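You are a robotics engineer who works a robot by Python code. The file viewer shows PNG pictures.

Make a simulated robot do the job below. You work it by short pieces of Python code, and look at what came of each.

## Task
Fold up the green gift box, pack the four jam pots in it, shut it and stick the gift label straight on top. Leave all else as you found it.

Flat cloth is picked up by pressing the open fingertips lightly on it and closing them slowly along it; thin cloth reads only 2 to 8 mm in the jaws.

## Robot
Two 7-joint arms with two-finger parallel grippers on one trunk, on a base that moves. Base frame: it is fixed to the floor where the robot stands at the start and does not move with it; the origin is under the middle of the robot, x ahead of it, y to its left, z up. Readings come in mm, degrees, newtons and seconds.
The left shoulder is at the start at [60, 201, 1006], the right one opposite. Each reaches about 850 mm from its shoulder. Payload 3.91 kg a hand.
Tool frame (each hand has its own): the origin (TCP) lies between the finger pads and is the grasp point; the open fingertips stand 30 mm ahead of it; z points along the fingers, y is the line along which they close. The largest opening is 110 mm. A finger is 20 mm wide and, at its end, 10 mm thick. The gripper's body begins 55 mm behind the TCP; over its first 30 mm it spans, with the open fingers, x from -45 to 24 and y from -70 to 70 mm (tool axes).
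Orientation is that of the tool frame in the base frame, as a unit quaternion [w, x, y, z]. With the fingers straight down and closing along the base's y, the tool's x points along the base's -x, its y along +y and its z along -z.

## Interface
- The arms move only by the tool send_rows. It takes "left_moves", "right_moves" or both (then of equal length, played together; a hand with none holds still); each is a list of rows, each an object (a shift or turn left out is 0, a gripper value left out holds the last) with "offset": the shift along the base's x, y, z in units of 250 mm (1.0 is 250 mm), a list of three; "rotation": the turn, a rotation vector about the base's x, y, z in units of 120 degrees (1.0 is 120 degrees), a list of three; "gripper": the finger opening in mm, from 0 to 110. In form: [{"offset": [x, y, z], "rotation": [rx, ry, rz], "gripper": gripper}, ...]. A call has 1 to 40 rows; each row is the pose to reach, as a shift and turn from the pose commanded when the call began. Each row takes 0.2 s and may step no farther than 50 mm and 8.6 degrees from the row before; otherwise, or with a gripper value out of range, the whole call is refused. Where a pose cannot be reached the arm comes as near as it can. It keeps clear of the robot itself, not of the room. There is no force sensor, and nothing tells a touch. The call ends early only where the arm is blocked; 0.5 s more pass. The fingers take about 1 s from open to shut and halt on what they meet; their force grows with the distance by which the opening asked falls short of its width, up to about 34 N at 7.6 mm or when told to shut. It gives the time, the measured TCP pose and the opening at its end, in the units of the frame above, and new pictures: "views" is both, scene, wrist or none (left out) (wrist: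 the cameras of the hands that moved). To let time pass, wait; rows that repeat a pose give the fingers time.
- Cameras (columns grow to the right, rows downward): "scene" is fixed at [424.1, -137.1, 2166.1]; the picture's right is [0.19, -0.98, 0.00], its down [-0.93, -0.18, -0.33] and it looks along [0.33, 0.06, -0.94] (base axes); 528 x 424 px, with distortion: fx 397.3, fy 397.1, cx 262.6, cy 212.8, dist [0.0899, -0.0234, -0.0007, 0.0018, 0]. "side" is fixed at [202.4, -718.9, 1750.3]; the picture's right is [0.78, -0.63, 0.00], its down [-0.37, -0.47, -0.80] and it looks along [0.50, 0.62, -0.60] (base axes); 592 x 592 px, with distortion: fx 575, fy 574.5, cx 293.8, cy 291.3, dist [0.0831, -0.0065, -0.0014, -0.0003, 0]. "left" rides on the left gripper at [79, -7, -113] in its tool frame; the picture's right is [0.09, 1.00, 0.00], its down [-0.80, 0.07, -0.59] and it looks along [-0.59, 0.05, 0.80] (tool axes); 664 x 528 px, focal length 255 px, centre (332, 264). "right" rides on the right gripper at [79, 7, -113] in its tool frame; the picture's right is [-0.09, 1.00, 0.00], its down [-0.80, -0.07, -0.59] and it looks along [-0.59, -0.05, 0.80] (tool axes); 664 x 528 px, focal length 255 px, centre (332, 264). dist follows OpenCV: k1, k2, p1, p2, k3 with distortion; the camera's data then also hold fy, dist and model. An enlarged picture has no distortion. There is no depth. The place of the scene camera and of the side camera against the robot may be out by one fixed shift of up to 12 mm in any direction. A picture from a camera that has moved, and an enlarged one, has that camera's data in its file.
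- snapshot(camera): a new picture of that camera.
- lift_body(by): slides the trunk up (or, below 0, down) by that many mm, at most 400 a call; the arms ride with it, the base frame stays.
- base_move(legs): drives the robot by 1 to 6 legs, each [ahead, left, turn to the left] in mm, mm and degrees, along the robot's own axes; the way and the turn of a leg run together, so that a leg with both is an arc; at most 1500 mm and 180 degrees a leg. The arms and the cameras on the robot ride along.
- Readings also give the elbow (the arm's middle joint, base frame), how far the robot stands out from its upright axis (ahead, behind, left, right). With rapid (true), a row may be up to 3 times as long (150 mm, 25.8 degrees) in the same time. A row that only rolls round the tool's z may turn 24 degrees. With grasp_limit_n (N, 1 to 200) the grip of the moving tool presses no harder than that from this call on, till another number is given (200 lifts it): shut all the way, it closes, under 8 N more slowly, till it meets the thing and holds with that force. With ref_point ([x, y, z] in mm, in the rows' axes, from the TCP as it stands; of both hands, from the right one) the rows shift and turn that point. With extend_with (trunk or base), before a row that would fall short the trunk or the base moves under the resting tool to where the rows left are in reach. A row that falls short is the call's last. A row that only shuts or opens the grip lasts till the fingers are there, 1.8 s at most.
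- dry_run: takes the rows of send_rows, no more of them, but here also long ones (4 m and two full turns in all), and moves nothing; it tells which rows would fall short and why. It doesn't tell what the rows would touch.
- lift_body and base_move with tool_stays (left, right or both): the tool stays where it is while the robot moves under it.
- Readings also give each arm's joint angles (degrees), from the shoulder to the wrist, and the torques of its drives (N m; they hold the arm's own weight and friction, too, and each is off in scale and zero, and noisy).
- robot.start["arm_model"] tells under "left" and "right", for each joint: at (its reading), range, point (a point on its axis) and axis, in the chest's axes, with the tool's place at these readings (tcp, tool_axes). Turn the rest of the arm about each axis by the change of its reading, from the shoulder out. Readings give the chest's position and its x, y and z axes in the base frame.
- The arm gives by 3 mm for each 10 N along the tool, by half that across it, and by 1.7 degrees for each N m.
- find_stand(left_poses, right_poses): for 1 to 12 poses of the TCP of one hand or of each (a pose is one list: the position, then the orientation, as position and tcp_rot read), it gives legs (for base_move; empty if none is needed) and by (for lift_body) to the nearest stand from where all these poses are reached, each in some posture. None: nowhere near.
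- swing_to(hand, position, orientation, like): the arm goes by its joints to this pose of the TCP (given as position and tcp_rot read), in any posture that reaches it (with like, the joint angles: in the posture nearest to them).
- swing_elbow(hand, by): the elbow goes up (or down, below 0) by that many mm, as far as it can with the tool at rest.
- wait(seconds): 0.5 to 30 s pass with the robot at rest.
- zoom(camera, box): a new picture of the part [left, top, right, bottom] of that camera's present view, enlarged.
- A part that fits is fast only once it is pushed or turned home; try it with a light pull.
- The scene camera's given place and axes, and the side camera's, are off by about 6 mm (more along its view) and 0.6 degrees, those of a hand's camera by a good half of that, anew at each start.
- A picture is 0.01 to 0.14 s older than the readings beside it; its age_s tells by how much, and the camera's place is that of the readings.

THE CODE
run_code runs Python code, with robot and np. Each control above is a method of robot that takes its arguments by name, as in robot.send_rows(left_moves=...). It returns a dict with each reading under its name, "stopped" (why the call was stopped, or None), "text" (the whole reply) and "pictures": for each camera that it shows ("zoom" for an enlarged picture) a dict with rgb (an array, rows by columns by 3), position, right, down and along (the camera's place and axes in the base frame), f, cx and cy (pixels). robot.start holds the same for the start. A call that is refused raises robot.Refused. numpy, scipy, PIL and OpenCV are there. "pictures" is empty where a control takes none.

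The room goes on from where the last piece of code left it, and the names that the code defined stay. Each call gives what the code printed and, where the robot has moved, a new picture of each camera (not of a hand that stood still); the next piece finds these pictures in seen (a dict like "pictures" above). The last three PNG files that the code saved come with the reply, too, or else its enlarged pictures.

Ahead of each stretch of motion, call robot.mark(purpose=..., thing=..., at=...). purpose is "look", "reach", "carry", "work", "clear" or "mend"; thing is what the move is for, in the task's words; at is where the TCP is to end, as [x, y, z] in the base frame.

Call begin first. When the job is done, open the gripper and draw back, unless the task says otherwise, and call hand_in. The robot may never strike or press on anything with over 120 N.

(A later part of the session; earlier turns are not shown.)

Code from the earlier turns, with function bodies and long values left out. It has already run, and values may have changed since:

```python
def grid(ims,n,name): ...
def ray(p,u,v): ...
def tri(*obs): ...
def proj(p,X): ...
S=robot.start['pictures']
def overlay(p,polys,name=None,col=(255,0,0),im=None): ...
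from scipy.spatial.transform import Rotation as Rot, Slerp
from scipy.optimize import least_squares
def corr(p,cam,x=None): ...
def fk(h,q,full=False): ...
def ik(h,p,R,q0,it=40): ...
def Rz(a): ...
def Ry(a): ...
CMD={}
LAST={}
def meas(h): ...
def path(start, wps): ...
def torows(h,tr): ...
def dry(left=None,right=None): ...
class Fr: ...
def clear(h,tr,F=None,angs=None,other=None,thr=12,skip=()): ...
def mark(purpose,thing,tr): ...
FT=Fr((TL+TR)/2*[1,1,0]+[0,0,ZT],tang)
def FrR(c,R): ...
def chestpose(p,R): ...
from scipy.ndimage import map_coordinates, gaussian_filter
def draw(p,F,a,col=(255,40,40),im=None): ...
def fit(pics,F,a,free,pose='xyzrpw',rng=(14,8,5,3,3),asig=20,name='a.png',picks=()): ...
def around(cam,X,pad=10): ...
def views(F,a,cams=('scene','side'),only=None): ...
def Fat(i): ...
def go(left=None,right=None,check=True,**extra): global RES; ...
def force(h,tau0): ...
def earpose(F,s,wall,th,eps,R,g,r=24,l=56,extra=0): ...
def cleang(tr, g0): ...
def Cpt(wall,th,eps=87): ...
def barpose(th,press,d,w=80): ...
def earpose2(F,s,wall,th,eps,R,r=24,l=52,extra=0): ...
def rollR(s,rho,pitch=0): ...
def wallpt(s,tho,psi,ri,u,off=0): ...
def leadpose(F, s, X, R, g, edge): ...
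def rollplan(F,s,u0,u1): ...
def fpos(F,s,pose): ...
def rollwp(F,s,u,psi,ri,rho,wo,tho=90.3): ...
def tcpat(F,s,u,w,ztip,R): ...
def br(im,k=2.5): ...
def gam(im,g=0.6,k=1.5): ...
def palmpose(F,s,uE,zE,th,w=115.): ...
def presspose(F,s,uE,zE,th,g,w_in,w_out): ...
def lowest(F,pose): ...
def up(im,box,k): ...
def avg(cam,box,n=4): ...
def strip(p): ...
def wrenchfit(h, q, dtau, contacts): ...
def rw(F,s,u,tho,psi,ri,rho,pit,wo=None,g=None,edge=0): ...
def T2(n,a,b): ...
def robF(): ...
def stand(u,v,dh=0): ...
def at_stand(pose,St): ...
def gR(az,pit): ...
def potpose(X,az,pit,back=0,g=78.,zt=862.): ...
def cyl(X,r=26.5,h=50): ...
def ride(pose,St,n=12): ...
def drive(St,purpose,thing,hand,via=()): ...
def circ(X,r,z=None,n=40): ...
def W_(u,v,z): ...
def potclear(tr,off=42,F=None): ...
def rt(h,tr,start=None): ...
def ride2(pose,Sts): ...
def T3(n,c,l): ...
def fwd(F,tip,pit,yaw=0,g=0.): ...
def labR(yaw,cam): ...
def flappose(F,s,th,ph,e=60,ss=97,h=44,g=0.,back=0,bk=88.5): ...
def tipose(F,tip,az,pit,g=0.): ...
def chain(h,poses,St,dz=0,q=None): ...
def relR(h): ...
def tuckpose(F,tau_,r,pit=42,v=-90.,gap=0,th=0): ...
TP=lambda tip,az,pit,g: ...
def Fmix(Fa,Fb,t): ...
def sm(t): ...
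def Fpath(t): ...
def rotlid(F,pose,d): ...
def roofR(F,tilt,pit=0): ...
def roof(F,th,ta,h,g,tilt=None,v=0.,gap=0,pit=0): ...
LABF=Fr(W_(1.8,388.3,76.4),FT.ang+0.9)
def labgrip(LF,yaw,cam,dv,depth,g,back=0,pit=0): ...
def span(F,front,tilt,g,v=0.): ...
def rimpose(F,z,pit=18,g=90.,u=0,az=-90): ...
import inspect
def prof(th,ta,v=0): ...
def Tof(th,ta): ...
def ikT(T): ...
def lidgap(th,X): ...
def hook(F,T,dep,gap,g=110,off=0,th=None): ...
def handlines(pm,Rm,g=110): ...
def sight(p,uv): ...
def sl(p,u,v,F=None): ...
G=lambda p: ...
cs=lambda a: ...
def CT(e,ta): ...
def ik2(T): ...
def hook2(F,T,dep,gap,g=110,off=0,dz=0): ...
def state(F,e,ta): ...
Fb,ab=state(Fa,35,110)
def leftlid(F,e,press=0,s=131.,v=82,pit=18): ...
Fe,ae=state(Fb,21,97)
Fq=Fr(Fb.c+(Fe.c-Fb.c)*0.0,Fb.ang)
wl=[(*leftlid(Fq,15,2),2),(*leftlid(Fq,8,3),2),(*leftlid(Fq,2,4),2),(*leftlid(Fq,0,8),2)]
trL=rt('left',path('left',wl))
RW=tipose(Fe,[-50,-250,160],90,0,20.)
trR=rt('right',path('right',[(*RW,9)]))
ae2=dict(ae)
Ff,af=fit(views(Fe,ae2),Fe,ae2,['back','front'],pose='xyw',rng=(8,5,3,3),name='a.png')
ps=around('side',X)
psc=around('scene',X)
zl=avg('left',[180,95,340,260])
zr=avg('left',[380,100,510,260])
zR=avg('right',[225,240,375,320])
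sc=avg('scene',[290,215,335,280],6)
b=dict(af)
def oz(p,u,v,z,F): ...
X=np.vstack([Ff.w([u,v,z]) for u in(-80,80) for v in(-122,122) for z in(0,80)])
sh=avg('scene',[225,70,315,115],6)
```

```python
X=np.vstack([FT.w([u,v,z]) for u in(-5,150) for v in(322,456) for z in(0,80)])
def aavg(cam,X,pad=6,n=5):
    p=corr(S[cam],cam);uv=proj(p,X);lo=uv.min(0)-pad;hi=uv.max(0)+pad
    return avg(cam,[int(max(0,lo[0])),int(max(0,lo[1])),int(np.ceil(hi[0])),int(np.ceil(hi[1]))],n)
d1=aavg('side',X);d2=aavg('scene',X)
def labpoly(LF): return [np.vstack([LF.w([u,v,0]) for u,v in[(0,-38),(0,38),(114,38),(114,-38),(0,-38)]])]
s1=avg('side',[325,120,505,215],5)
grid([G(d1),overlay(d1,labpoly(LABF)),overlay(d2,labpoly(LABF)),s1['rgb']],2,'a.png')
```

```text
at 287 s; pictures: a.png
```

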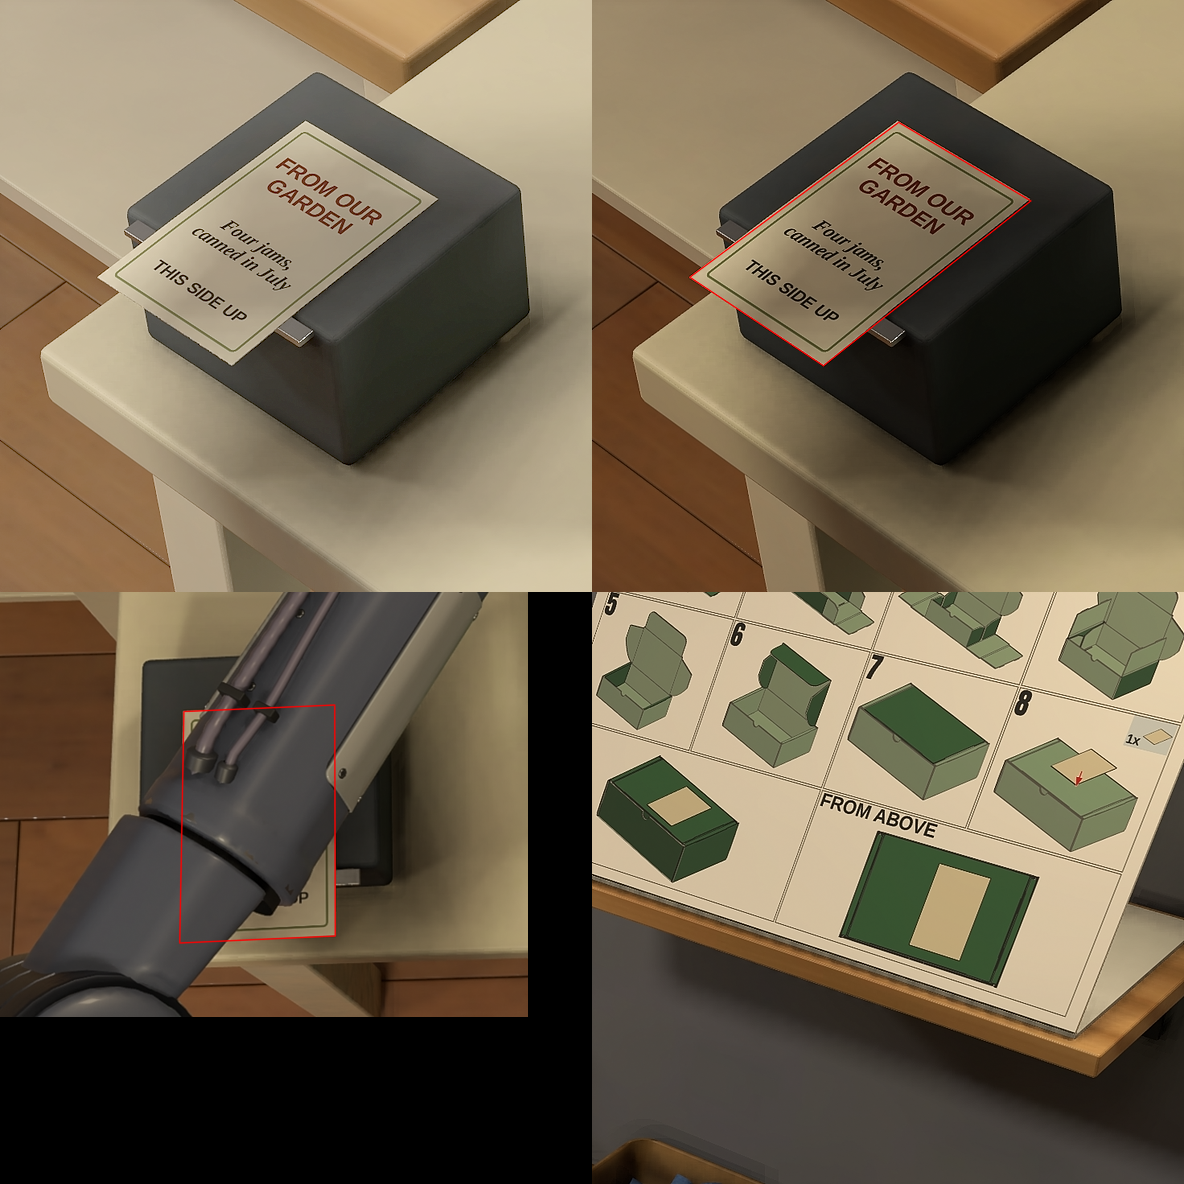

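```python
FB_=Fr(np.ravel(Ff.w([2,0,0])),Ff.ang)
LIDF=Fr(np.ravel(FB_.w([-52,-18,76+12])),FB_.ang)
def shiftp(P,d): return (P[0]+np.array(d,float),P[1],P[2])
def slerpR(A,B,t): return Rot.from_rotvec(t*Rot.from_matrix(B@A.T).as_rotvec()).as_matrix()@A
def labway(yaw,cam,dv=0,pull=95):
    pre=labgrip(LABF,yaw,cam,dv,14,30,back=45);gr=labgrip(LABF,yaw,cam,dv,14,30)
    up_=shiftp(CMD['left'],[0,0,60]);mid=(np.ravel(FT.w([20,340,220])),slerpR(up_[1],pre[1],0.55),60.)
    pl=shiftp(gr,LABF.R@[-pull,0,15]);pc=labgrip(LIDF,yaw,cam,dv,14,0)
    w=[(*up_,3),(*mid,7),(*shiftp(pre,[0,0,50]),6),(*pre,2),(*gr,2),(*pl,4),(*shiftp(pc,FB_.R@[-30,100,50]),7),(*pc,5)]
    return path('left',w)
for cam in('left','right'):
    for yaw in(-25,-35,-45):
        print('==',cam,yaw);tr=labway(yaw,cam);r=robot.dry_run(left_moves=torows('left',tr));print(r['text'][:420])
```

```text
== left -25
left hand would fall short: row 23, 24, 25 (row 23: joint 1 at its end (1 is at the shoulder); short by 19.0 mm and 0.0 degrees; another posture of the arm reaches the last pose; with extend_with the robot looks for a place from which the rows are in reach)
== left -35
left hand would fall short: row 24, 34, 35, 36 (row 24: joint 1, 2 at its end (1 is at the shoulder); short by 7.0 mm and 0.0 degrees; another posture of the arm reaches the last pose; with extend_with the robot looks for a place from which the rows are in reach)
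== left -45
every row is in reach
== right -25
left hand would fall short: row 33, 34, 35 (row 33: joint 5 at its end (1 is at the shoulder); short by 27.0 mm and 0.0 degrees; another posture of the arm reaches the last pose; with extend_with the robot looks for a place from which the rows are in reach)
== right -35
every row is in reach
== right -45
every row is in reach
at 287 s; pictures: scene, side
```

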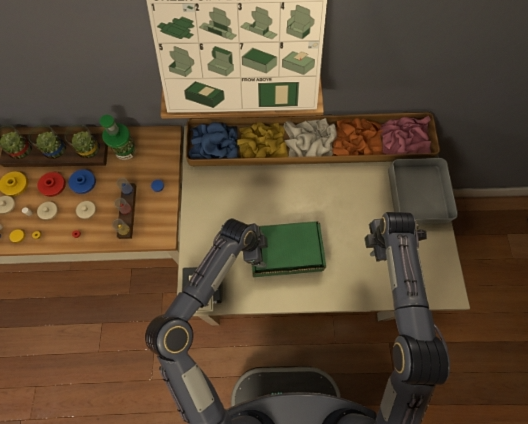

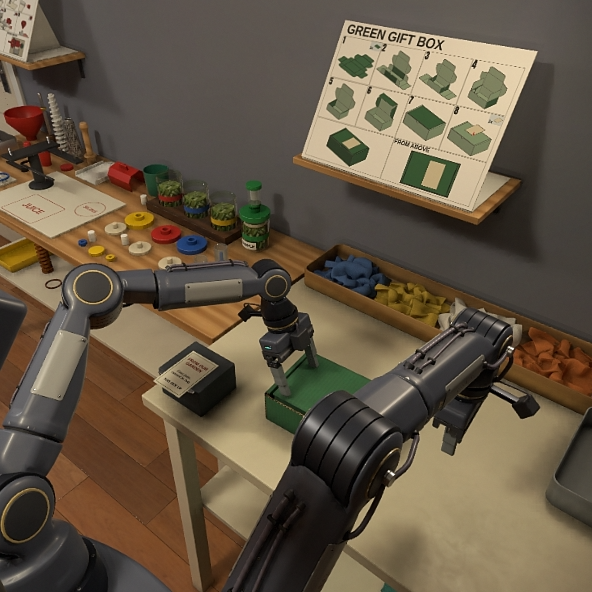

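```python
YW=-35
pre=labgrip(LABF,YW,'right',0,14,28,back=42)
up_=shiftp(CMD['left'],[0,0,0]);R0=CMD['left'][1]
print('turn',np.degrees(Rot.from_matrix(pre[1]@R0.T).magnitude()),FT.l(CMD['left'][0]),FT.l(pre[0]))
w=[(CMD['left'][0]+[0,0,45]+FT.R@[-6,6,0],slerpR(R0,pre[1],0.04),None,3),
   (np.ravel(FT.w([70,320,205])),slerpR(R0,pre[1],0.48),60.,8),
   (np.ravel(FT.w([-35,418,135])),slerpR(R0,pre[1],0.90),32.,8),(*pre,4)]
trL=rt('left',path('left',w))
ac=dict(af);ac.update(back=87,front=87.6,lid=94,tuck=84)
clear('left',trL[2:],FB_,ac,thr=30)
def armcheck(h,tr,q=None,every=4):
    q=np.array(LAST[h+'_joint angles']) if q is None else q;Cx=np.array(LAST['chest axes']).T;cp=np.array(LAST['chest position'])
    for i,(p,R,g) in enumerate(tr):
        q,e,er=ik(h,*chestpose(p,R),q,16)
        if i%every==0 or i==len(tr)-1:
            ps=fk(h,q,True)[2];print(i,np.round(q).astype(int),'err %.0f'%(e+er),'elbow',np.round(FT.l(cp+Cx@ps[3])),'wrist',np.round(FT.l(cp+Cx@ps[5])))
    return q
q=armcheck('left',trL)
gr=labgrip(LABF,YW,'right',0,14,0);pc=labgrip(LIDF,YW,'right',0,14,0,pit=6)
tr2=path(pre,[(*gr,2),(*shiftp(gr,LABF.R@[-60,0,15]),4),(*shiftp(pc,FB_.R@[-60,130,70]),8),(*pc,6)])
armcheck('left',tr2,q,2)
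clear('left',tr2,FB_,ac,thr=25)
dry(left=trL);
```

```text
turn 141.71076832901068 [191.6 200.6 102.4] [-43.8 428.9  76.4]
left near: 
0 [ 13  56  43  62 -38  74 -59] err 0 elbow [-81. 424. 342.] wrist [187. 268. 308.]
4 [ 19  49  47  65 -27  75 -54] err 0 elbow [-112.  456.  364.] wrist [168. 320. 347.]
8 [ 45  39  57  83  -4  64 -49] err 0 elbow [-201.  533.  379.] wrist [ 91. 435. 330.]
12 [ 74  34  67 101  20  55 -50] err 0 elbow [-301.  567.  389.] wrist [-12. 515. 284.]
16 [100  37  70 117  41  51 -59] err 0 elbow [-388.  585.  369.] wrist [-127.  557.  199.]
20 [107  45  62 124  55  48 -68] err 0 elbow [-423.  599.  333.] wrist [-195.  554.  125.]
23 [105  51  53 125  61  47 -75] err 0 elbow [-421.  615.  298.] wrist [-214.  544.   76.]
0 [101  52  53 125  66  44 -78] err 0 elbow [-404.  621.  290.] wrist [-194.  532.   76.]
2 [ 99  52  53 127  70  43 -82] err 0 elbow [-393.  622.  289.] wrist [-189.  518.   78.]
4 [104  46  49 131  67  51 -82] err 0 elbow [-410.  605.  326.] wrist [-229.  521.   86.]
6 [102  41  47 134  71  53 -85] err 0 elbow [-401.  595.  349.] wrist [-235.  510.   99.]
8 [ 95  38  51 138  88  48 -91] err 0 elbow [-370.  590.  364.] wrist [-207.  471.  126.]
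10 [  79   37   55  140  115   43 -103] err 0 elbow [-315.  582.  373.] wrist [-163.  417.  156.]
12 [  58   35   51  136  138   43 -112] err 0 elbow [-249.  552.  389.] wrist [-119.  362.  178.]
14 [  39   38   42  132  150   47 -117] err 0 elbow [-192.  516.  392.] wrist [-88. 316. 176.]
16 [  23   46   32  125  156   53 -121] err 0 elbow [-129.  472.  371.] wrist [-61. 265. 149.]
18 [  14   54   26  119  159   58 -121] err 0 elbow [-87. 428. 349.] wrist [-40. 223. 119.]
19 [  11   56   25  117  160   59 -120] err 0 elbow [-78. 414. 345.] wrist [-35. 213. 111.]
left near: midA-lid 2@19, midA-tuck 3@19, midA-front 4@19, tipA-peel 4@1, tipB-peel 4@1, tipA-lid 5@19, tipA-tuck 9@19, tipA-disp 12@1, tipB-disp 12@1, tipB-lid 15@19, tipA-front 16@19, rootA-front 16@19, midB-lid 17@19, midB-tuck 18@19, body-front 19@19, tipB-tuck 19@19, midB-front 19@19, block-front 20@19, midA-peel 22@1, midB-peel 22@1, tipB-front 23@19, rootB-front 25@19
left 24 rows, max step (np.float64(22.6), np.float64(8.0))
every row is in reach
at 287 s; pictures: scene, side
```

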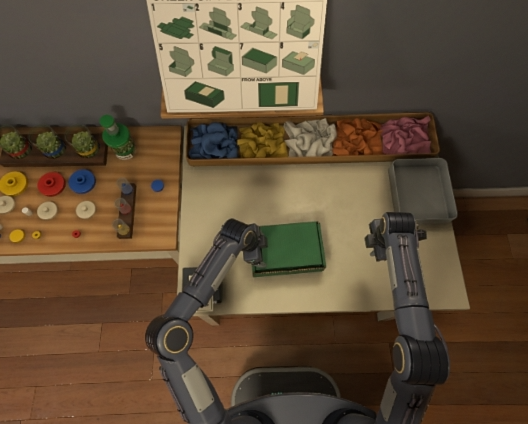

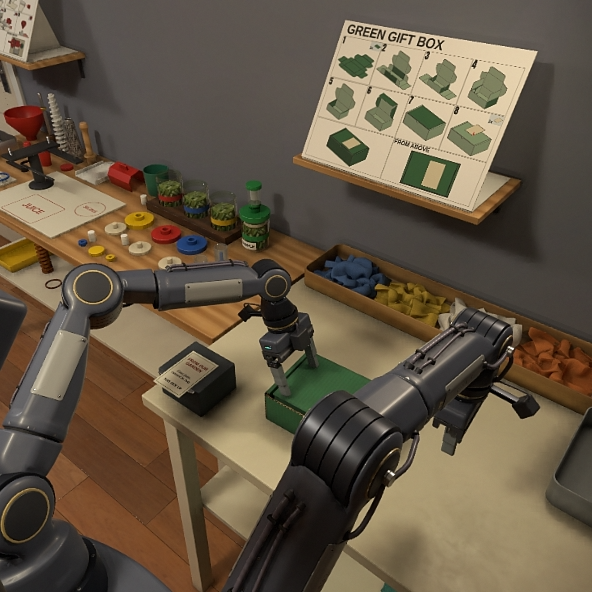

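```python
YW=-40
pre=labgrip(LABF,YW,'right',0,14,26,back=42)
w=[(CMD['left'][0]+[0,0,45]+FT.R@[-6,6,0],slerpR(R0,pre[1],0.04),None,3),
   (np.ravel(FT.w([70,320,205])),slerpR(R0,pre[1],0.48),60.,8),
   (np.ravel(FT.w([-35,421,135])),slerpR(R0,pre[1],0.90),32.,8),(*pre,4)]
trL=rt('left',path('left',w))
clear('left',trL[2:],FB_,ac,thr=30)
mark('reach','gift label',trL)
go(left=trL)
X=np.vstack([FB_.w([u,v,z]) for u in(-80,85) for v in(-122,122) for z in(0,90)])
ps=aavg('side',X);psc=aavg('scene',X)
pl=avg('left',[200,120,460,330])
peel=[np.vstack([FT.w([25.5,v,75]) for v in(338,439)])]
grid([G(ps),G(psc)],2,'a.png')
grid([G(pl),overlay(pl,labpoly(LABF)+peel+handlines(*meas('left')[:2],g=26))],2,'b.png')
```

```text
left near: 
t 292.3 rows 24
left p [478.5 115.4 896.8] dp [ 0.4 -0.1  0.2] dR [-0.2  0.2  0.1] g 25.5 q [110  60  65 121  40  41 -55] tau [-1.72, -7.66, 4.33, 0.51, 0.45, 0.64, 0.11]
at 292 s; pictures: scene, left, side, a.png, b.png
```

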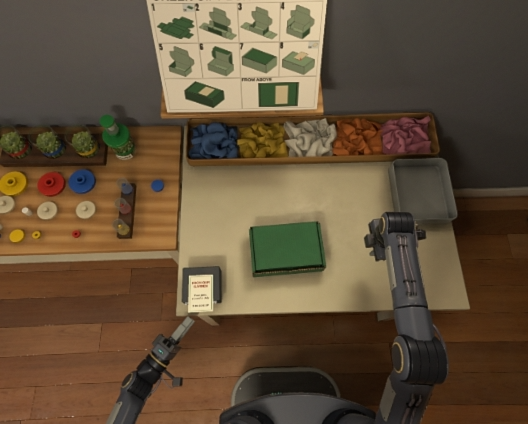

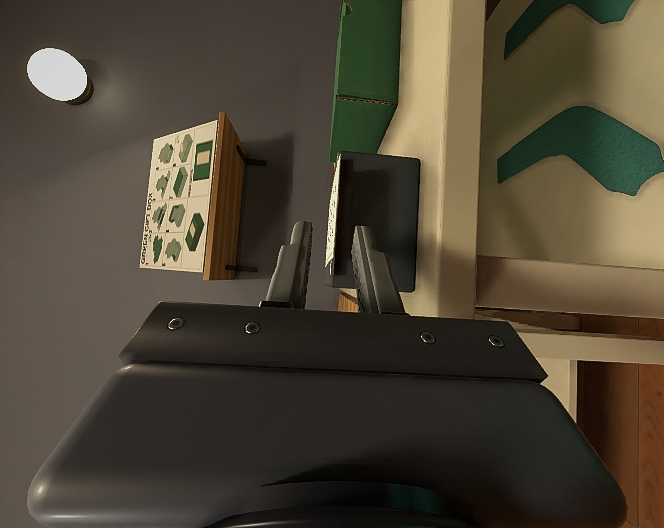

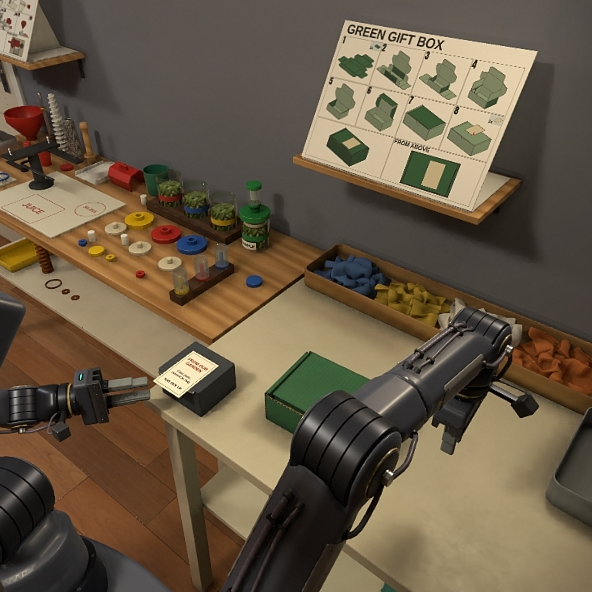

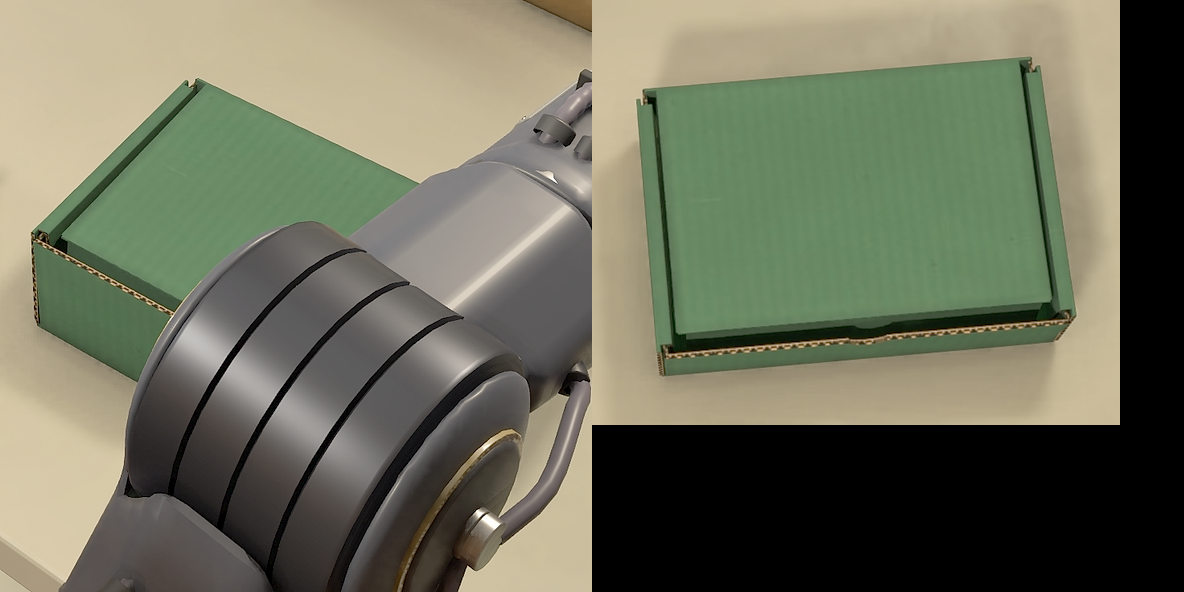

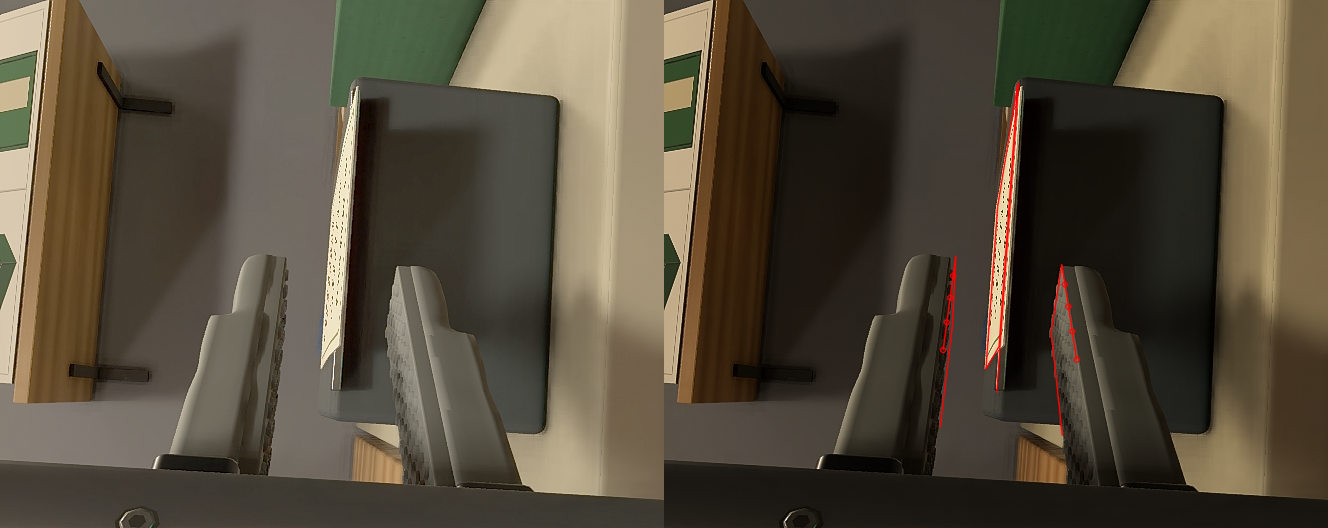

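```python
X=np.vstack([FT.w([u,v,z]) for u in(-70,60) for v in(335,470) for z in(60,95)])
d1=aavg('side',X);d2=aavg('scene',X)
pm,Rm,gm_=meas('left')
def fingerlines(pm,Rm,g):
    L=[]
    for s in(1,-1):
        y=s*(g/2+10);L.append([pm+Rm@[x,y,z] for x,z in((-10,8),(-10,30),(10,30),(10,8))])
    return L
L=labpoly(LABF)+peel+fingerlines(pm,Rm,gm_)
grid([G(d1),overlay(d1,L),G(d2),overlay(d2,L)],2,'a.png')
```

```text
at 292 s; pictures: a.png
```

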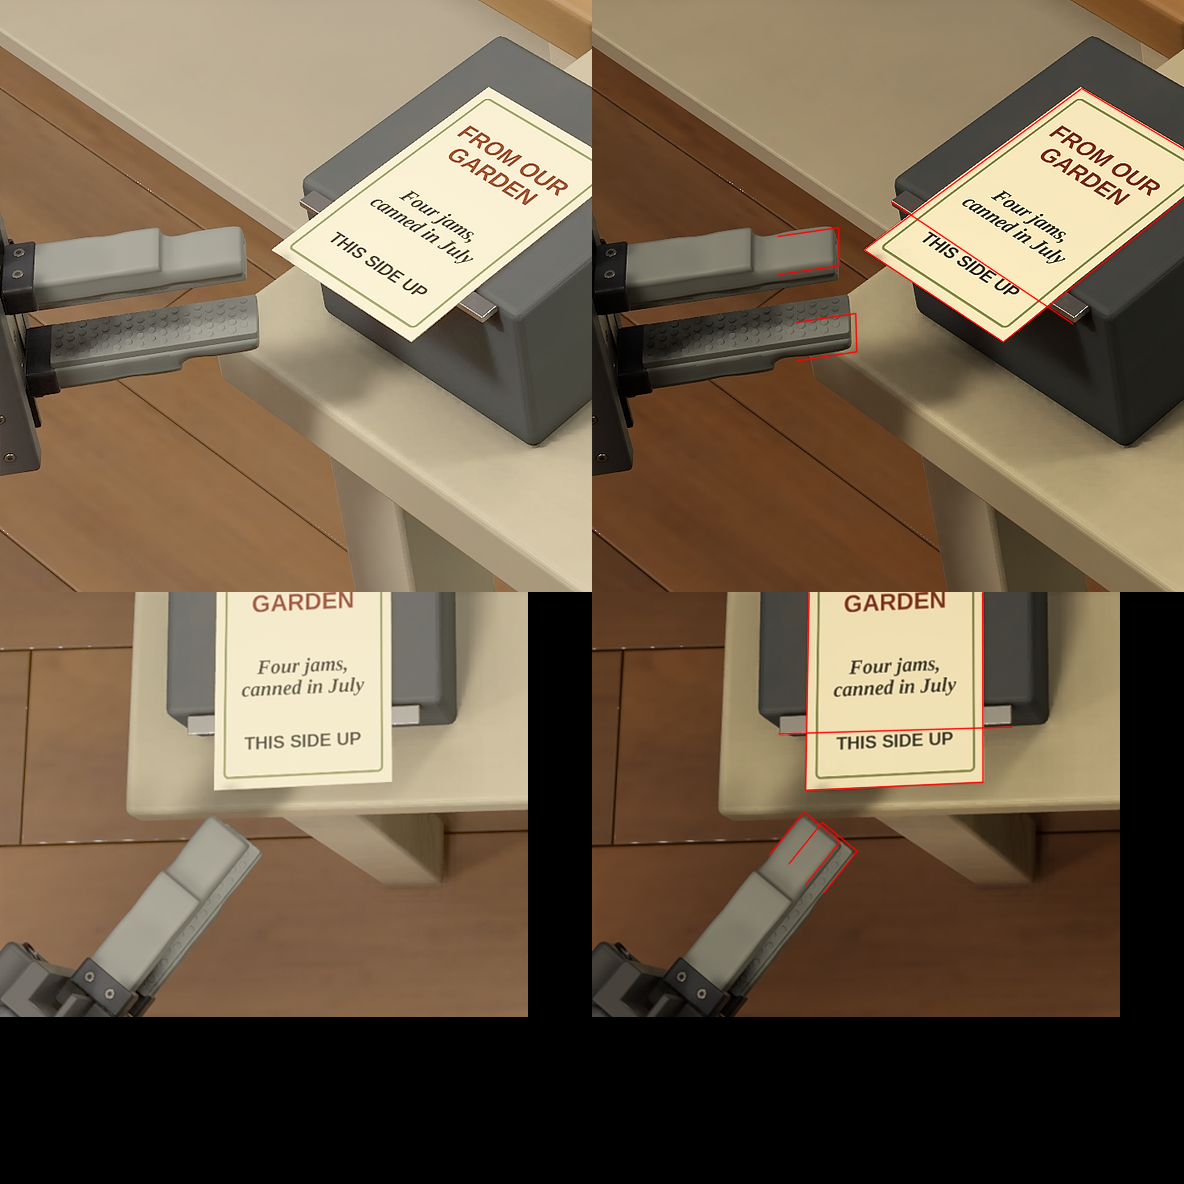

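```python
gr=labgrip(LABF,YW,'right',0,14.5,18)
trL=rt('left',path('left',[(*gr,4)]))
trL+=[(gr[0],gr[1],0.)]
mark('reach','gift label',trL)
go(left=trL)
X=np.vstack([FT.w([u,v,z]) for u in(-40,150) for v in(325,455) for z in(40,95)])
d1=aavg('side',X);d2=aavg('scene',X);pl=avg('left',[240,140,420,300])
L=labpoly(LABF)
grid([overlay(d1,L),overlay(d2,L),G(pl),overlay(pl,L)],2,'a.png')
tauL=np.array(LAST['left_joint torques'])
```

```text
t 295.1 rows 5
left p [517.   96.4 895.7] dp [ 0.9 -0.4 -0.9] dR [-0.2  0.5 -0.1] g 0.1 q [104  64  66 121  43  33 -58] tau [-2.15, -7.36, 4.53, 0.6, 0.43, 0.62, 0.05]
at 295 s; pictures: scene, left, side, a.png
```

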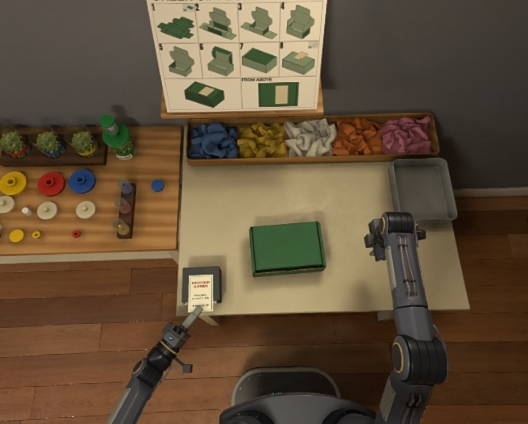

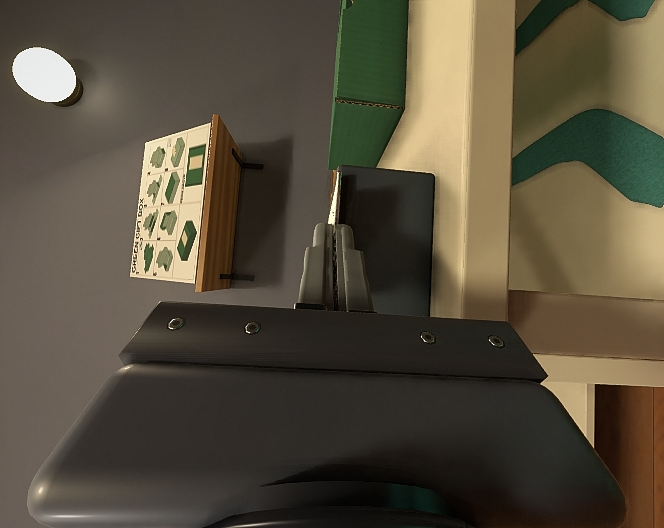

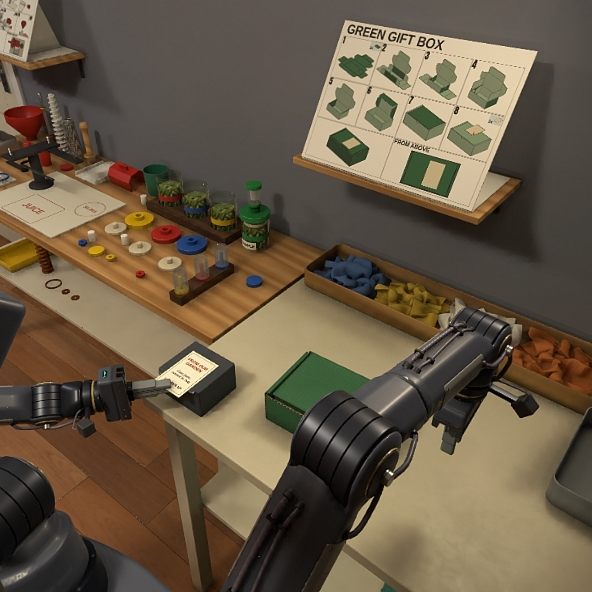

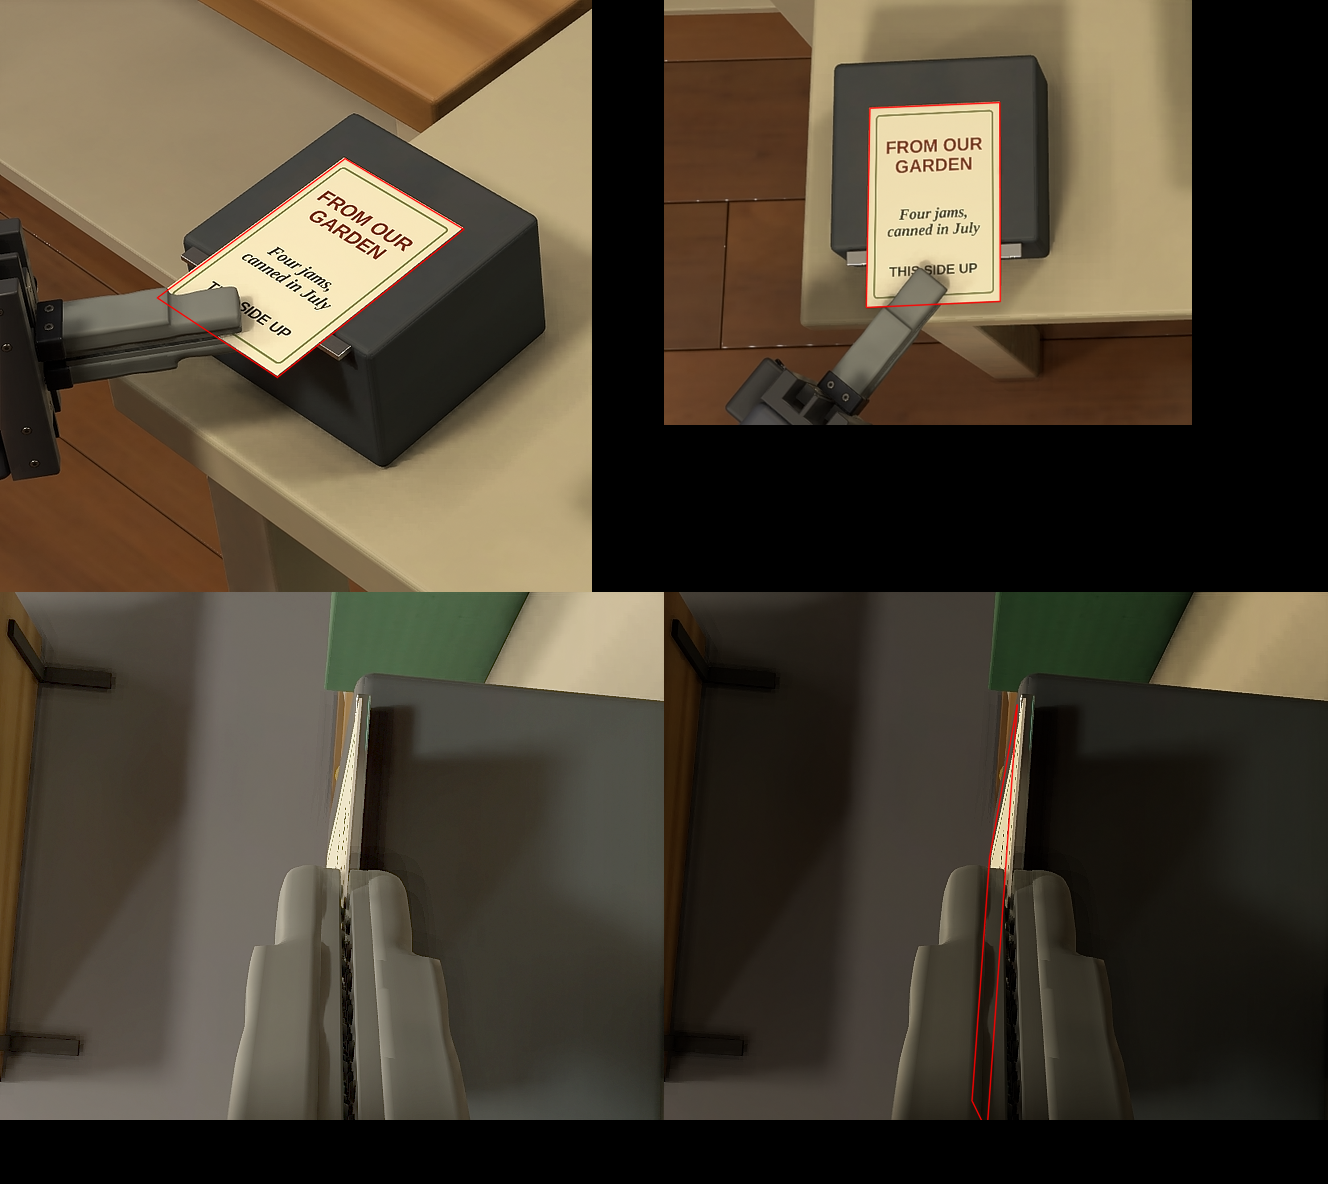

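```python
pm,Rm,_=meas('left');LREL=(Rm.T@(LABF.c-pm),Rm.T@LABF.R)
def labnow():
    pm,Rm,_=meas('left');return FrR(pm+Rm@LREL[0],Rm@LREL[1])
trL=path('left',[(*shiftp(CMD['left'],LABF.R@[-20,0,9]),4)])
mark('work','gift label: peel it off the dispenser',trL)
go(left=trL)
print(LABF.R.T@force('left',tauL))
X=np.vstack([FT.w([u,v,z]) for u in(-60,150) for v in(325,455) for z in(40,95)])
d1=aavg('side',X,n=2);d2=aavg('scene',X,n=2);pl=avg('left',[240,140,420,300],2)
L=labpoly(labnow())
grid([overlay(d1,L),overlay(d2,L),G(pl),overlay(pl,L)],2,'a.png')
```

```text
t 296.2 rows 4
left p [497.6  92.6 905.9] dp [0.9 0.4 0.3] dR [-0.2  0.3 -0. ] g 0.1 q [108  62  67 124  43  34 -57] tau [-2.23, -7.08, 4.33, 0.45, 0.33, 0.75, 0.04]
[-0.3  0.2  0.4]
at 296 s; pictures: scene, left, side, a.png
```

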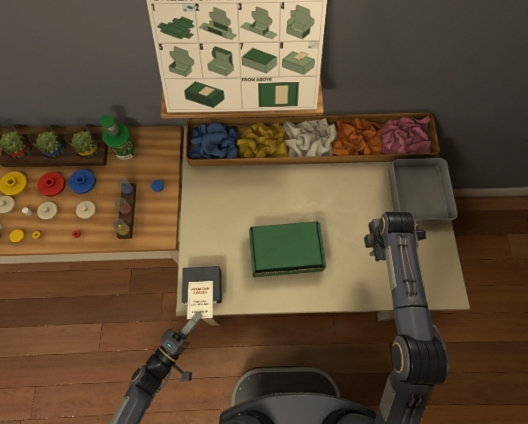

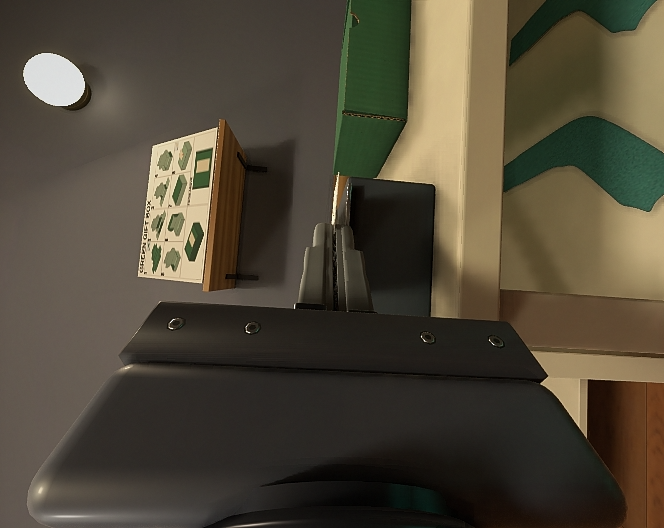

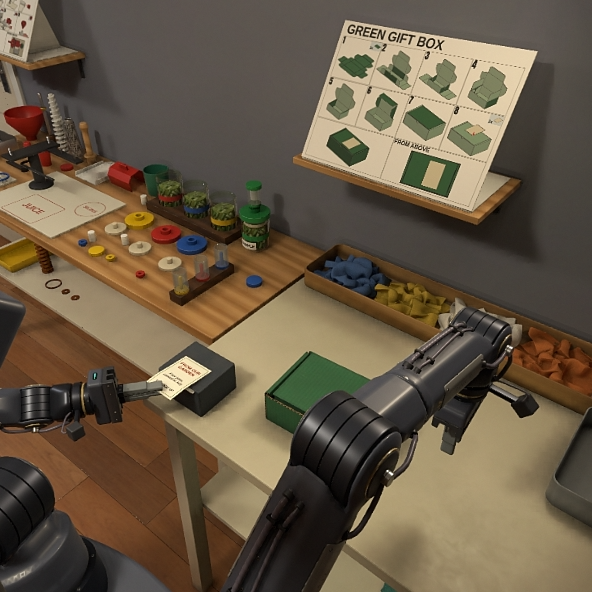

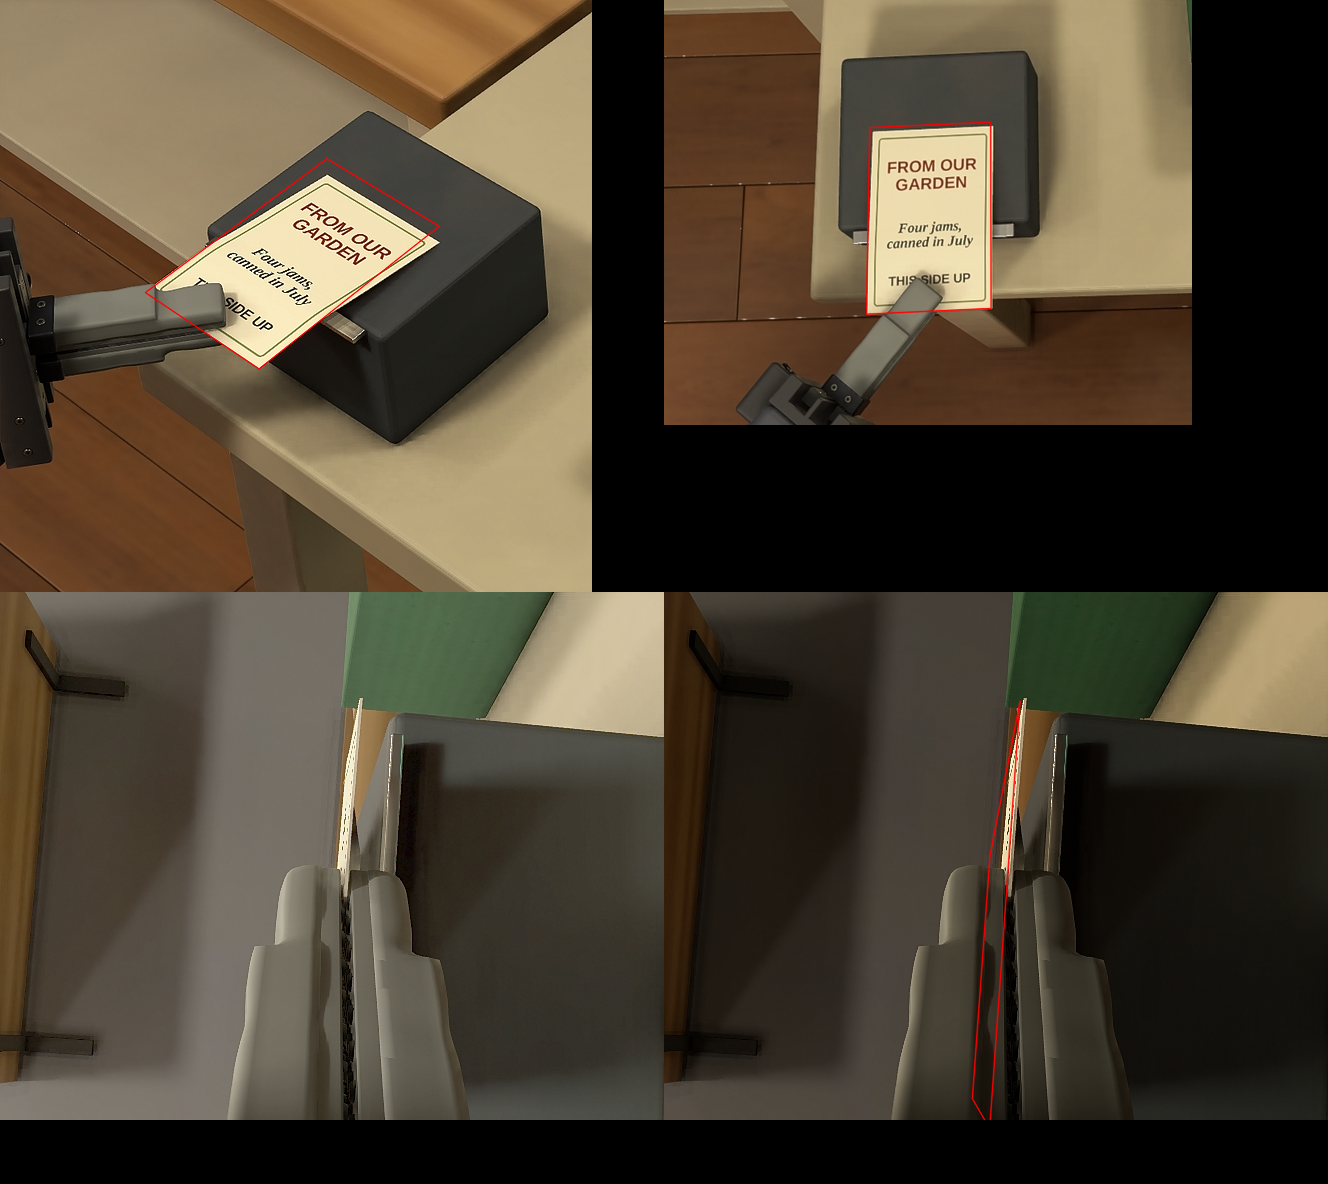

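```python
def holdat(LF,g=0.):
    R=LF.R@LREL[1].T;return (LF.c-R@LREL[0],R,g)
def labF(F,u,v,z,pit=0,dyaw=0): return FrR(np.ravel(F.w([u,v,z])),F.R@Rz(dyaw)@Ry(pit))
w=[(*holdat(labF(FT,-26,384,130,0,1)),3),(*holdat(labF(FT,-5,345,175,0,1.5)),3),(*holdat(labF(FT,40,278,180,0,2)),4)]
trL=rt('left',path('left',w))
clear('left',trL,FB_,ac,thr=30)
mark('carry','gift label',trL)
go(left=trL)
Ln=labnow()
X=np.vstack([Ln.w([u,v,z]) for u in(-30,120) for v in(-45,45) for z in(-60,10)])
d1=aavg('side',X,n=2);d2=aavg('scene',X,n=2);pl=avg('left',[260,140,440,300],2)
L=labpoly(Ln)
grid([overlay(d1,L),overlay(d2,L),G(pl),overlay(pl,L)],2,'a.png')
```

```text
left near: tipA-peel 26@0
t 298.7 rows 10
left p [577.6  -3.4 999.9] dp [-0.2 -0.1  0.6] dR [-0.1  0.   0.3] g 0.1 q [ 90  81  95 134  58 -13 -62] tau [-2.94, -6.79, 4.47, 0.03, 0.04, 0.74, 0.09]
at 299 s; pictures: scene, left, side, a.png
```

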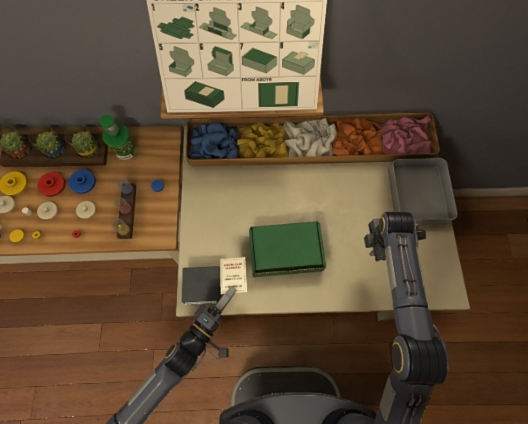

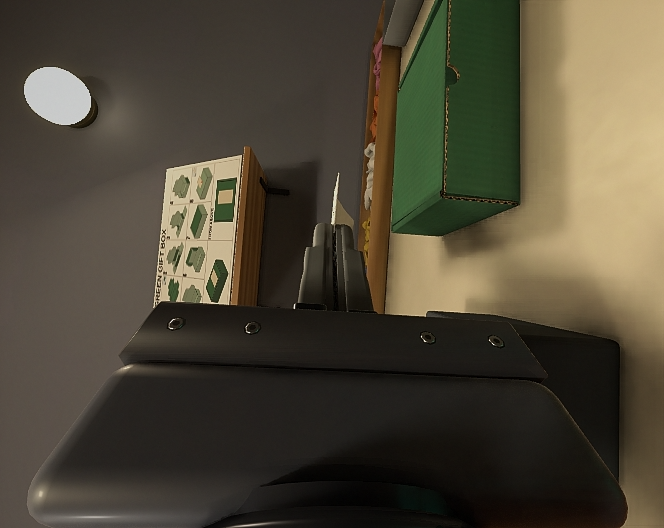

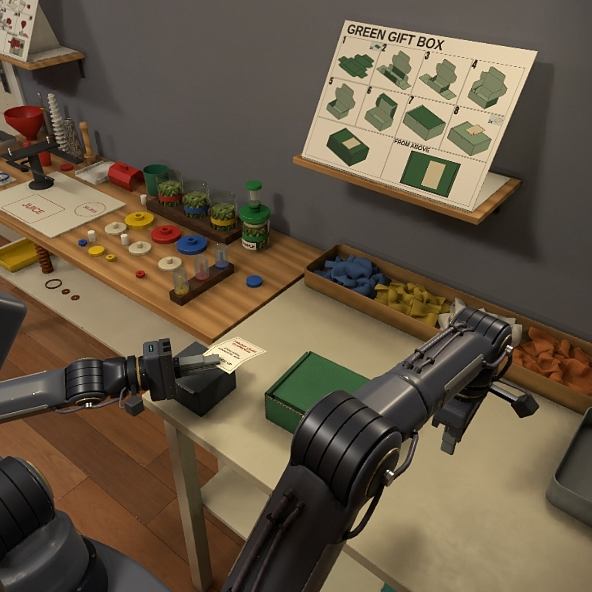

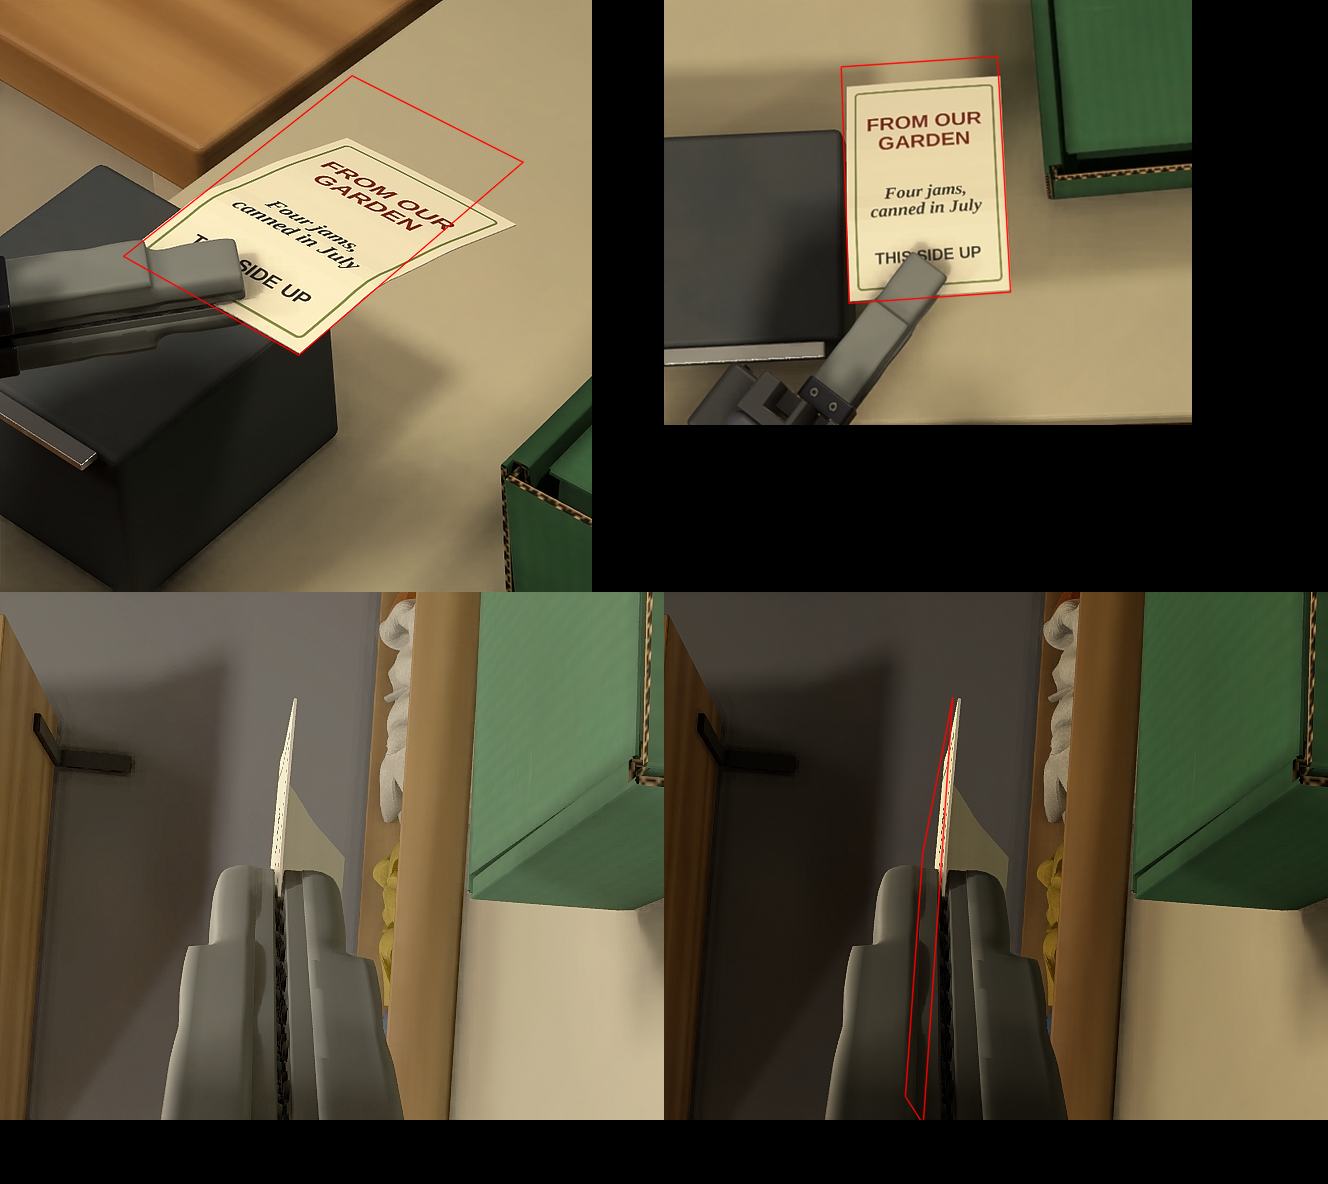

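```python
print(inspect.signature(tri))
def tri2(obs):
    A=np.zeros((3,3));b=np.zeros(3)
    for p,u,v in obs:
        o,d=ray(p,u,v);M=np.eye(3)-np.outer(d,d);A+=M;b+=M@o
    return np.linalg.solve(A,b)
for a,b in(((347,138),(183,86)),((516,226),(336,77)),((300,353),(346,291))):
    print(Ln.l(tri2([(d1,*a),(d2,*b)])))
def edge(p,F,A,B,z,feat,rng=6,n=30,thr=None):
    # strongest step of feat across the segment A-B (box frame, height z); returns points in the box frame
    A=np.array(A,float);B=np.array(B,float);t=(B-A)/np.linalg.norm(B-A);no=np.array([t[1],-t[0]]);ss=np.arange(-rng,rng,0.1);out=[]
    f=gaussian_filter(feat(p['rgb'].astype(float)),0.8)
    for k in np.linspace(0,1,n):
        Q=A+k*(B-A)+ss[:,None]*no;uv=proj(p,F.w(np.c_[Q,np.full(len(ss),z)]));g=map_coordinates(f,[uv[:,1],uv[:,0]],order=3)
        d=np.abs(np.gradient(gaussian_filter(g,3)));out.append(Q[np.argmax(d)])
    out=np.array(out);s=(out-A)@t;e=(out-A)@no
    c=least_squares(lambda c:c[0]+c[1]*(s-s.mean())-e,[np.median(e),0],loss='cauchy',f_scale=0.3).x
    return (A+B)/2+c[0]*no,-np.degrees(c[1]),np.median(np.abs(c[0]+c[1]*(s-s.mean())-e))
lum=lambda im:im.mean(2);red=lambda im:im[...,0]
X=np.vstack([FB_.w([u,v,z]) for u in(-80,85) for v in(-122,122) for z in(0,90)])
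psc=aavg('scene',X)
print('back',edge(psc,FB_,(81,-100),(81,100),76,red))
print('left',edge(psc,FB_,(-60,120),(65,120),75,red))
print('right',edge(psc,FB_,(-60,-120),(65,-120),75,red))
print('front bottom',edge(psc,FB_,(-77,-100),(-77,100),0,red))
print('lid front',edge(psc,FB_,(-62,-95),(-62,95),76,lambda im:im[...,1],rng=2.5))
pl=avg('left',[380,0,540,250]);ps=aavg('side',X)
grid([G(psc),draw(psc,FB_,ac),G(pl),draw(pl,FB_,ac)],2,'a.png')
```

```text
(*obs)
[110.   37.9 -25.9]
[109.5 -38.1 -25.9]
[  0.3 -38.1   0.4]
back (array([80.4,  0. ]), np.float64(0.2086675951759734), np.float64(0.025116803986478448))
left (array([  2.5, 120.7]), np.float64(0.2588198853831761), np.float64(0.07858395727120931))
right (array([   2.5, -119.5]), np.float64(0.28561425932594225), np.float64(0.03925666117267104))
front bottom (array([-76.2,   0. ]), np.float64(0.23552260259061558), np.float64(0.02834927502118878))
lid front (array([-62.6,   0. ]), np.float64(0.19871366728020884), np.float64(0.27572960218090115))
at 299 s; pictures: a.png
```

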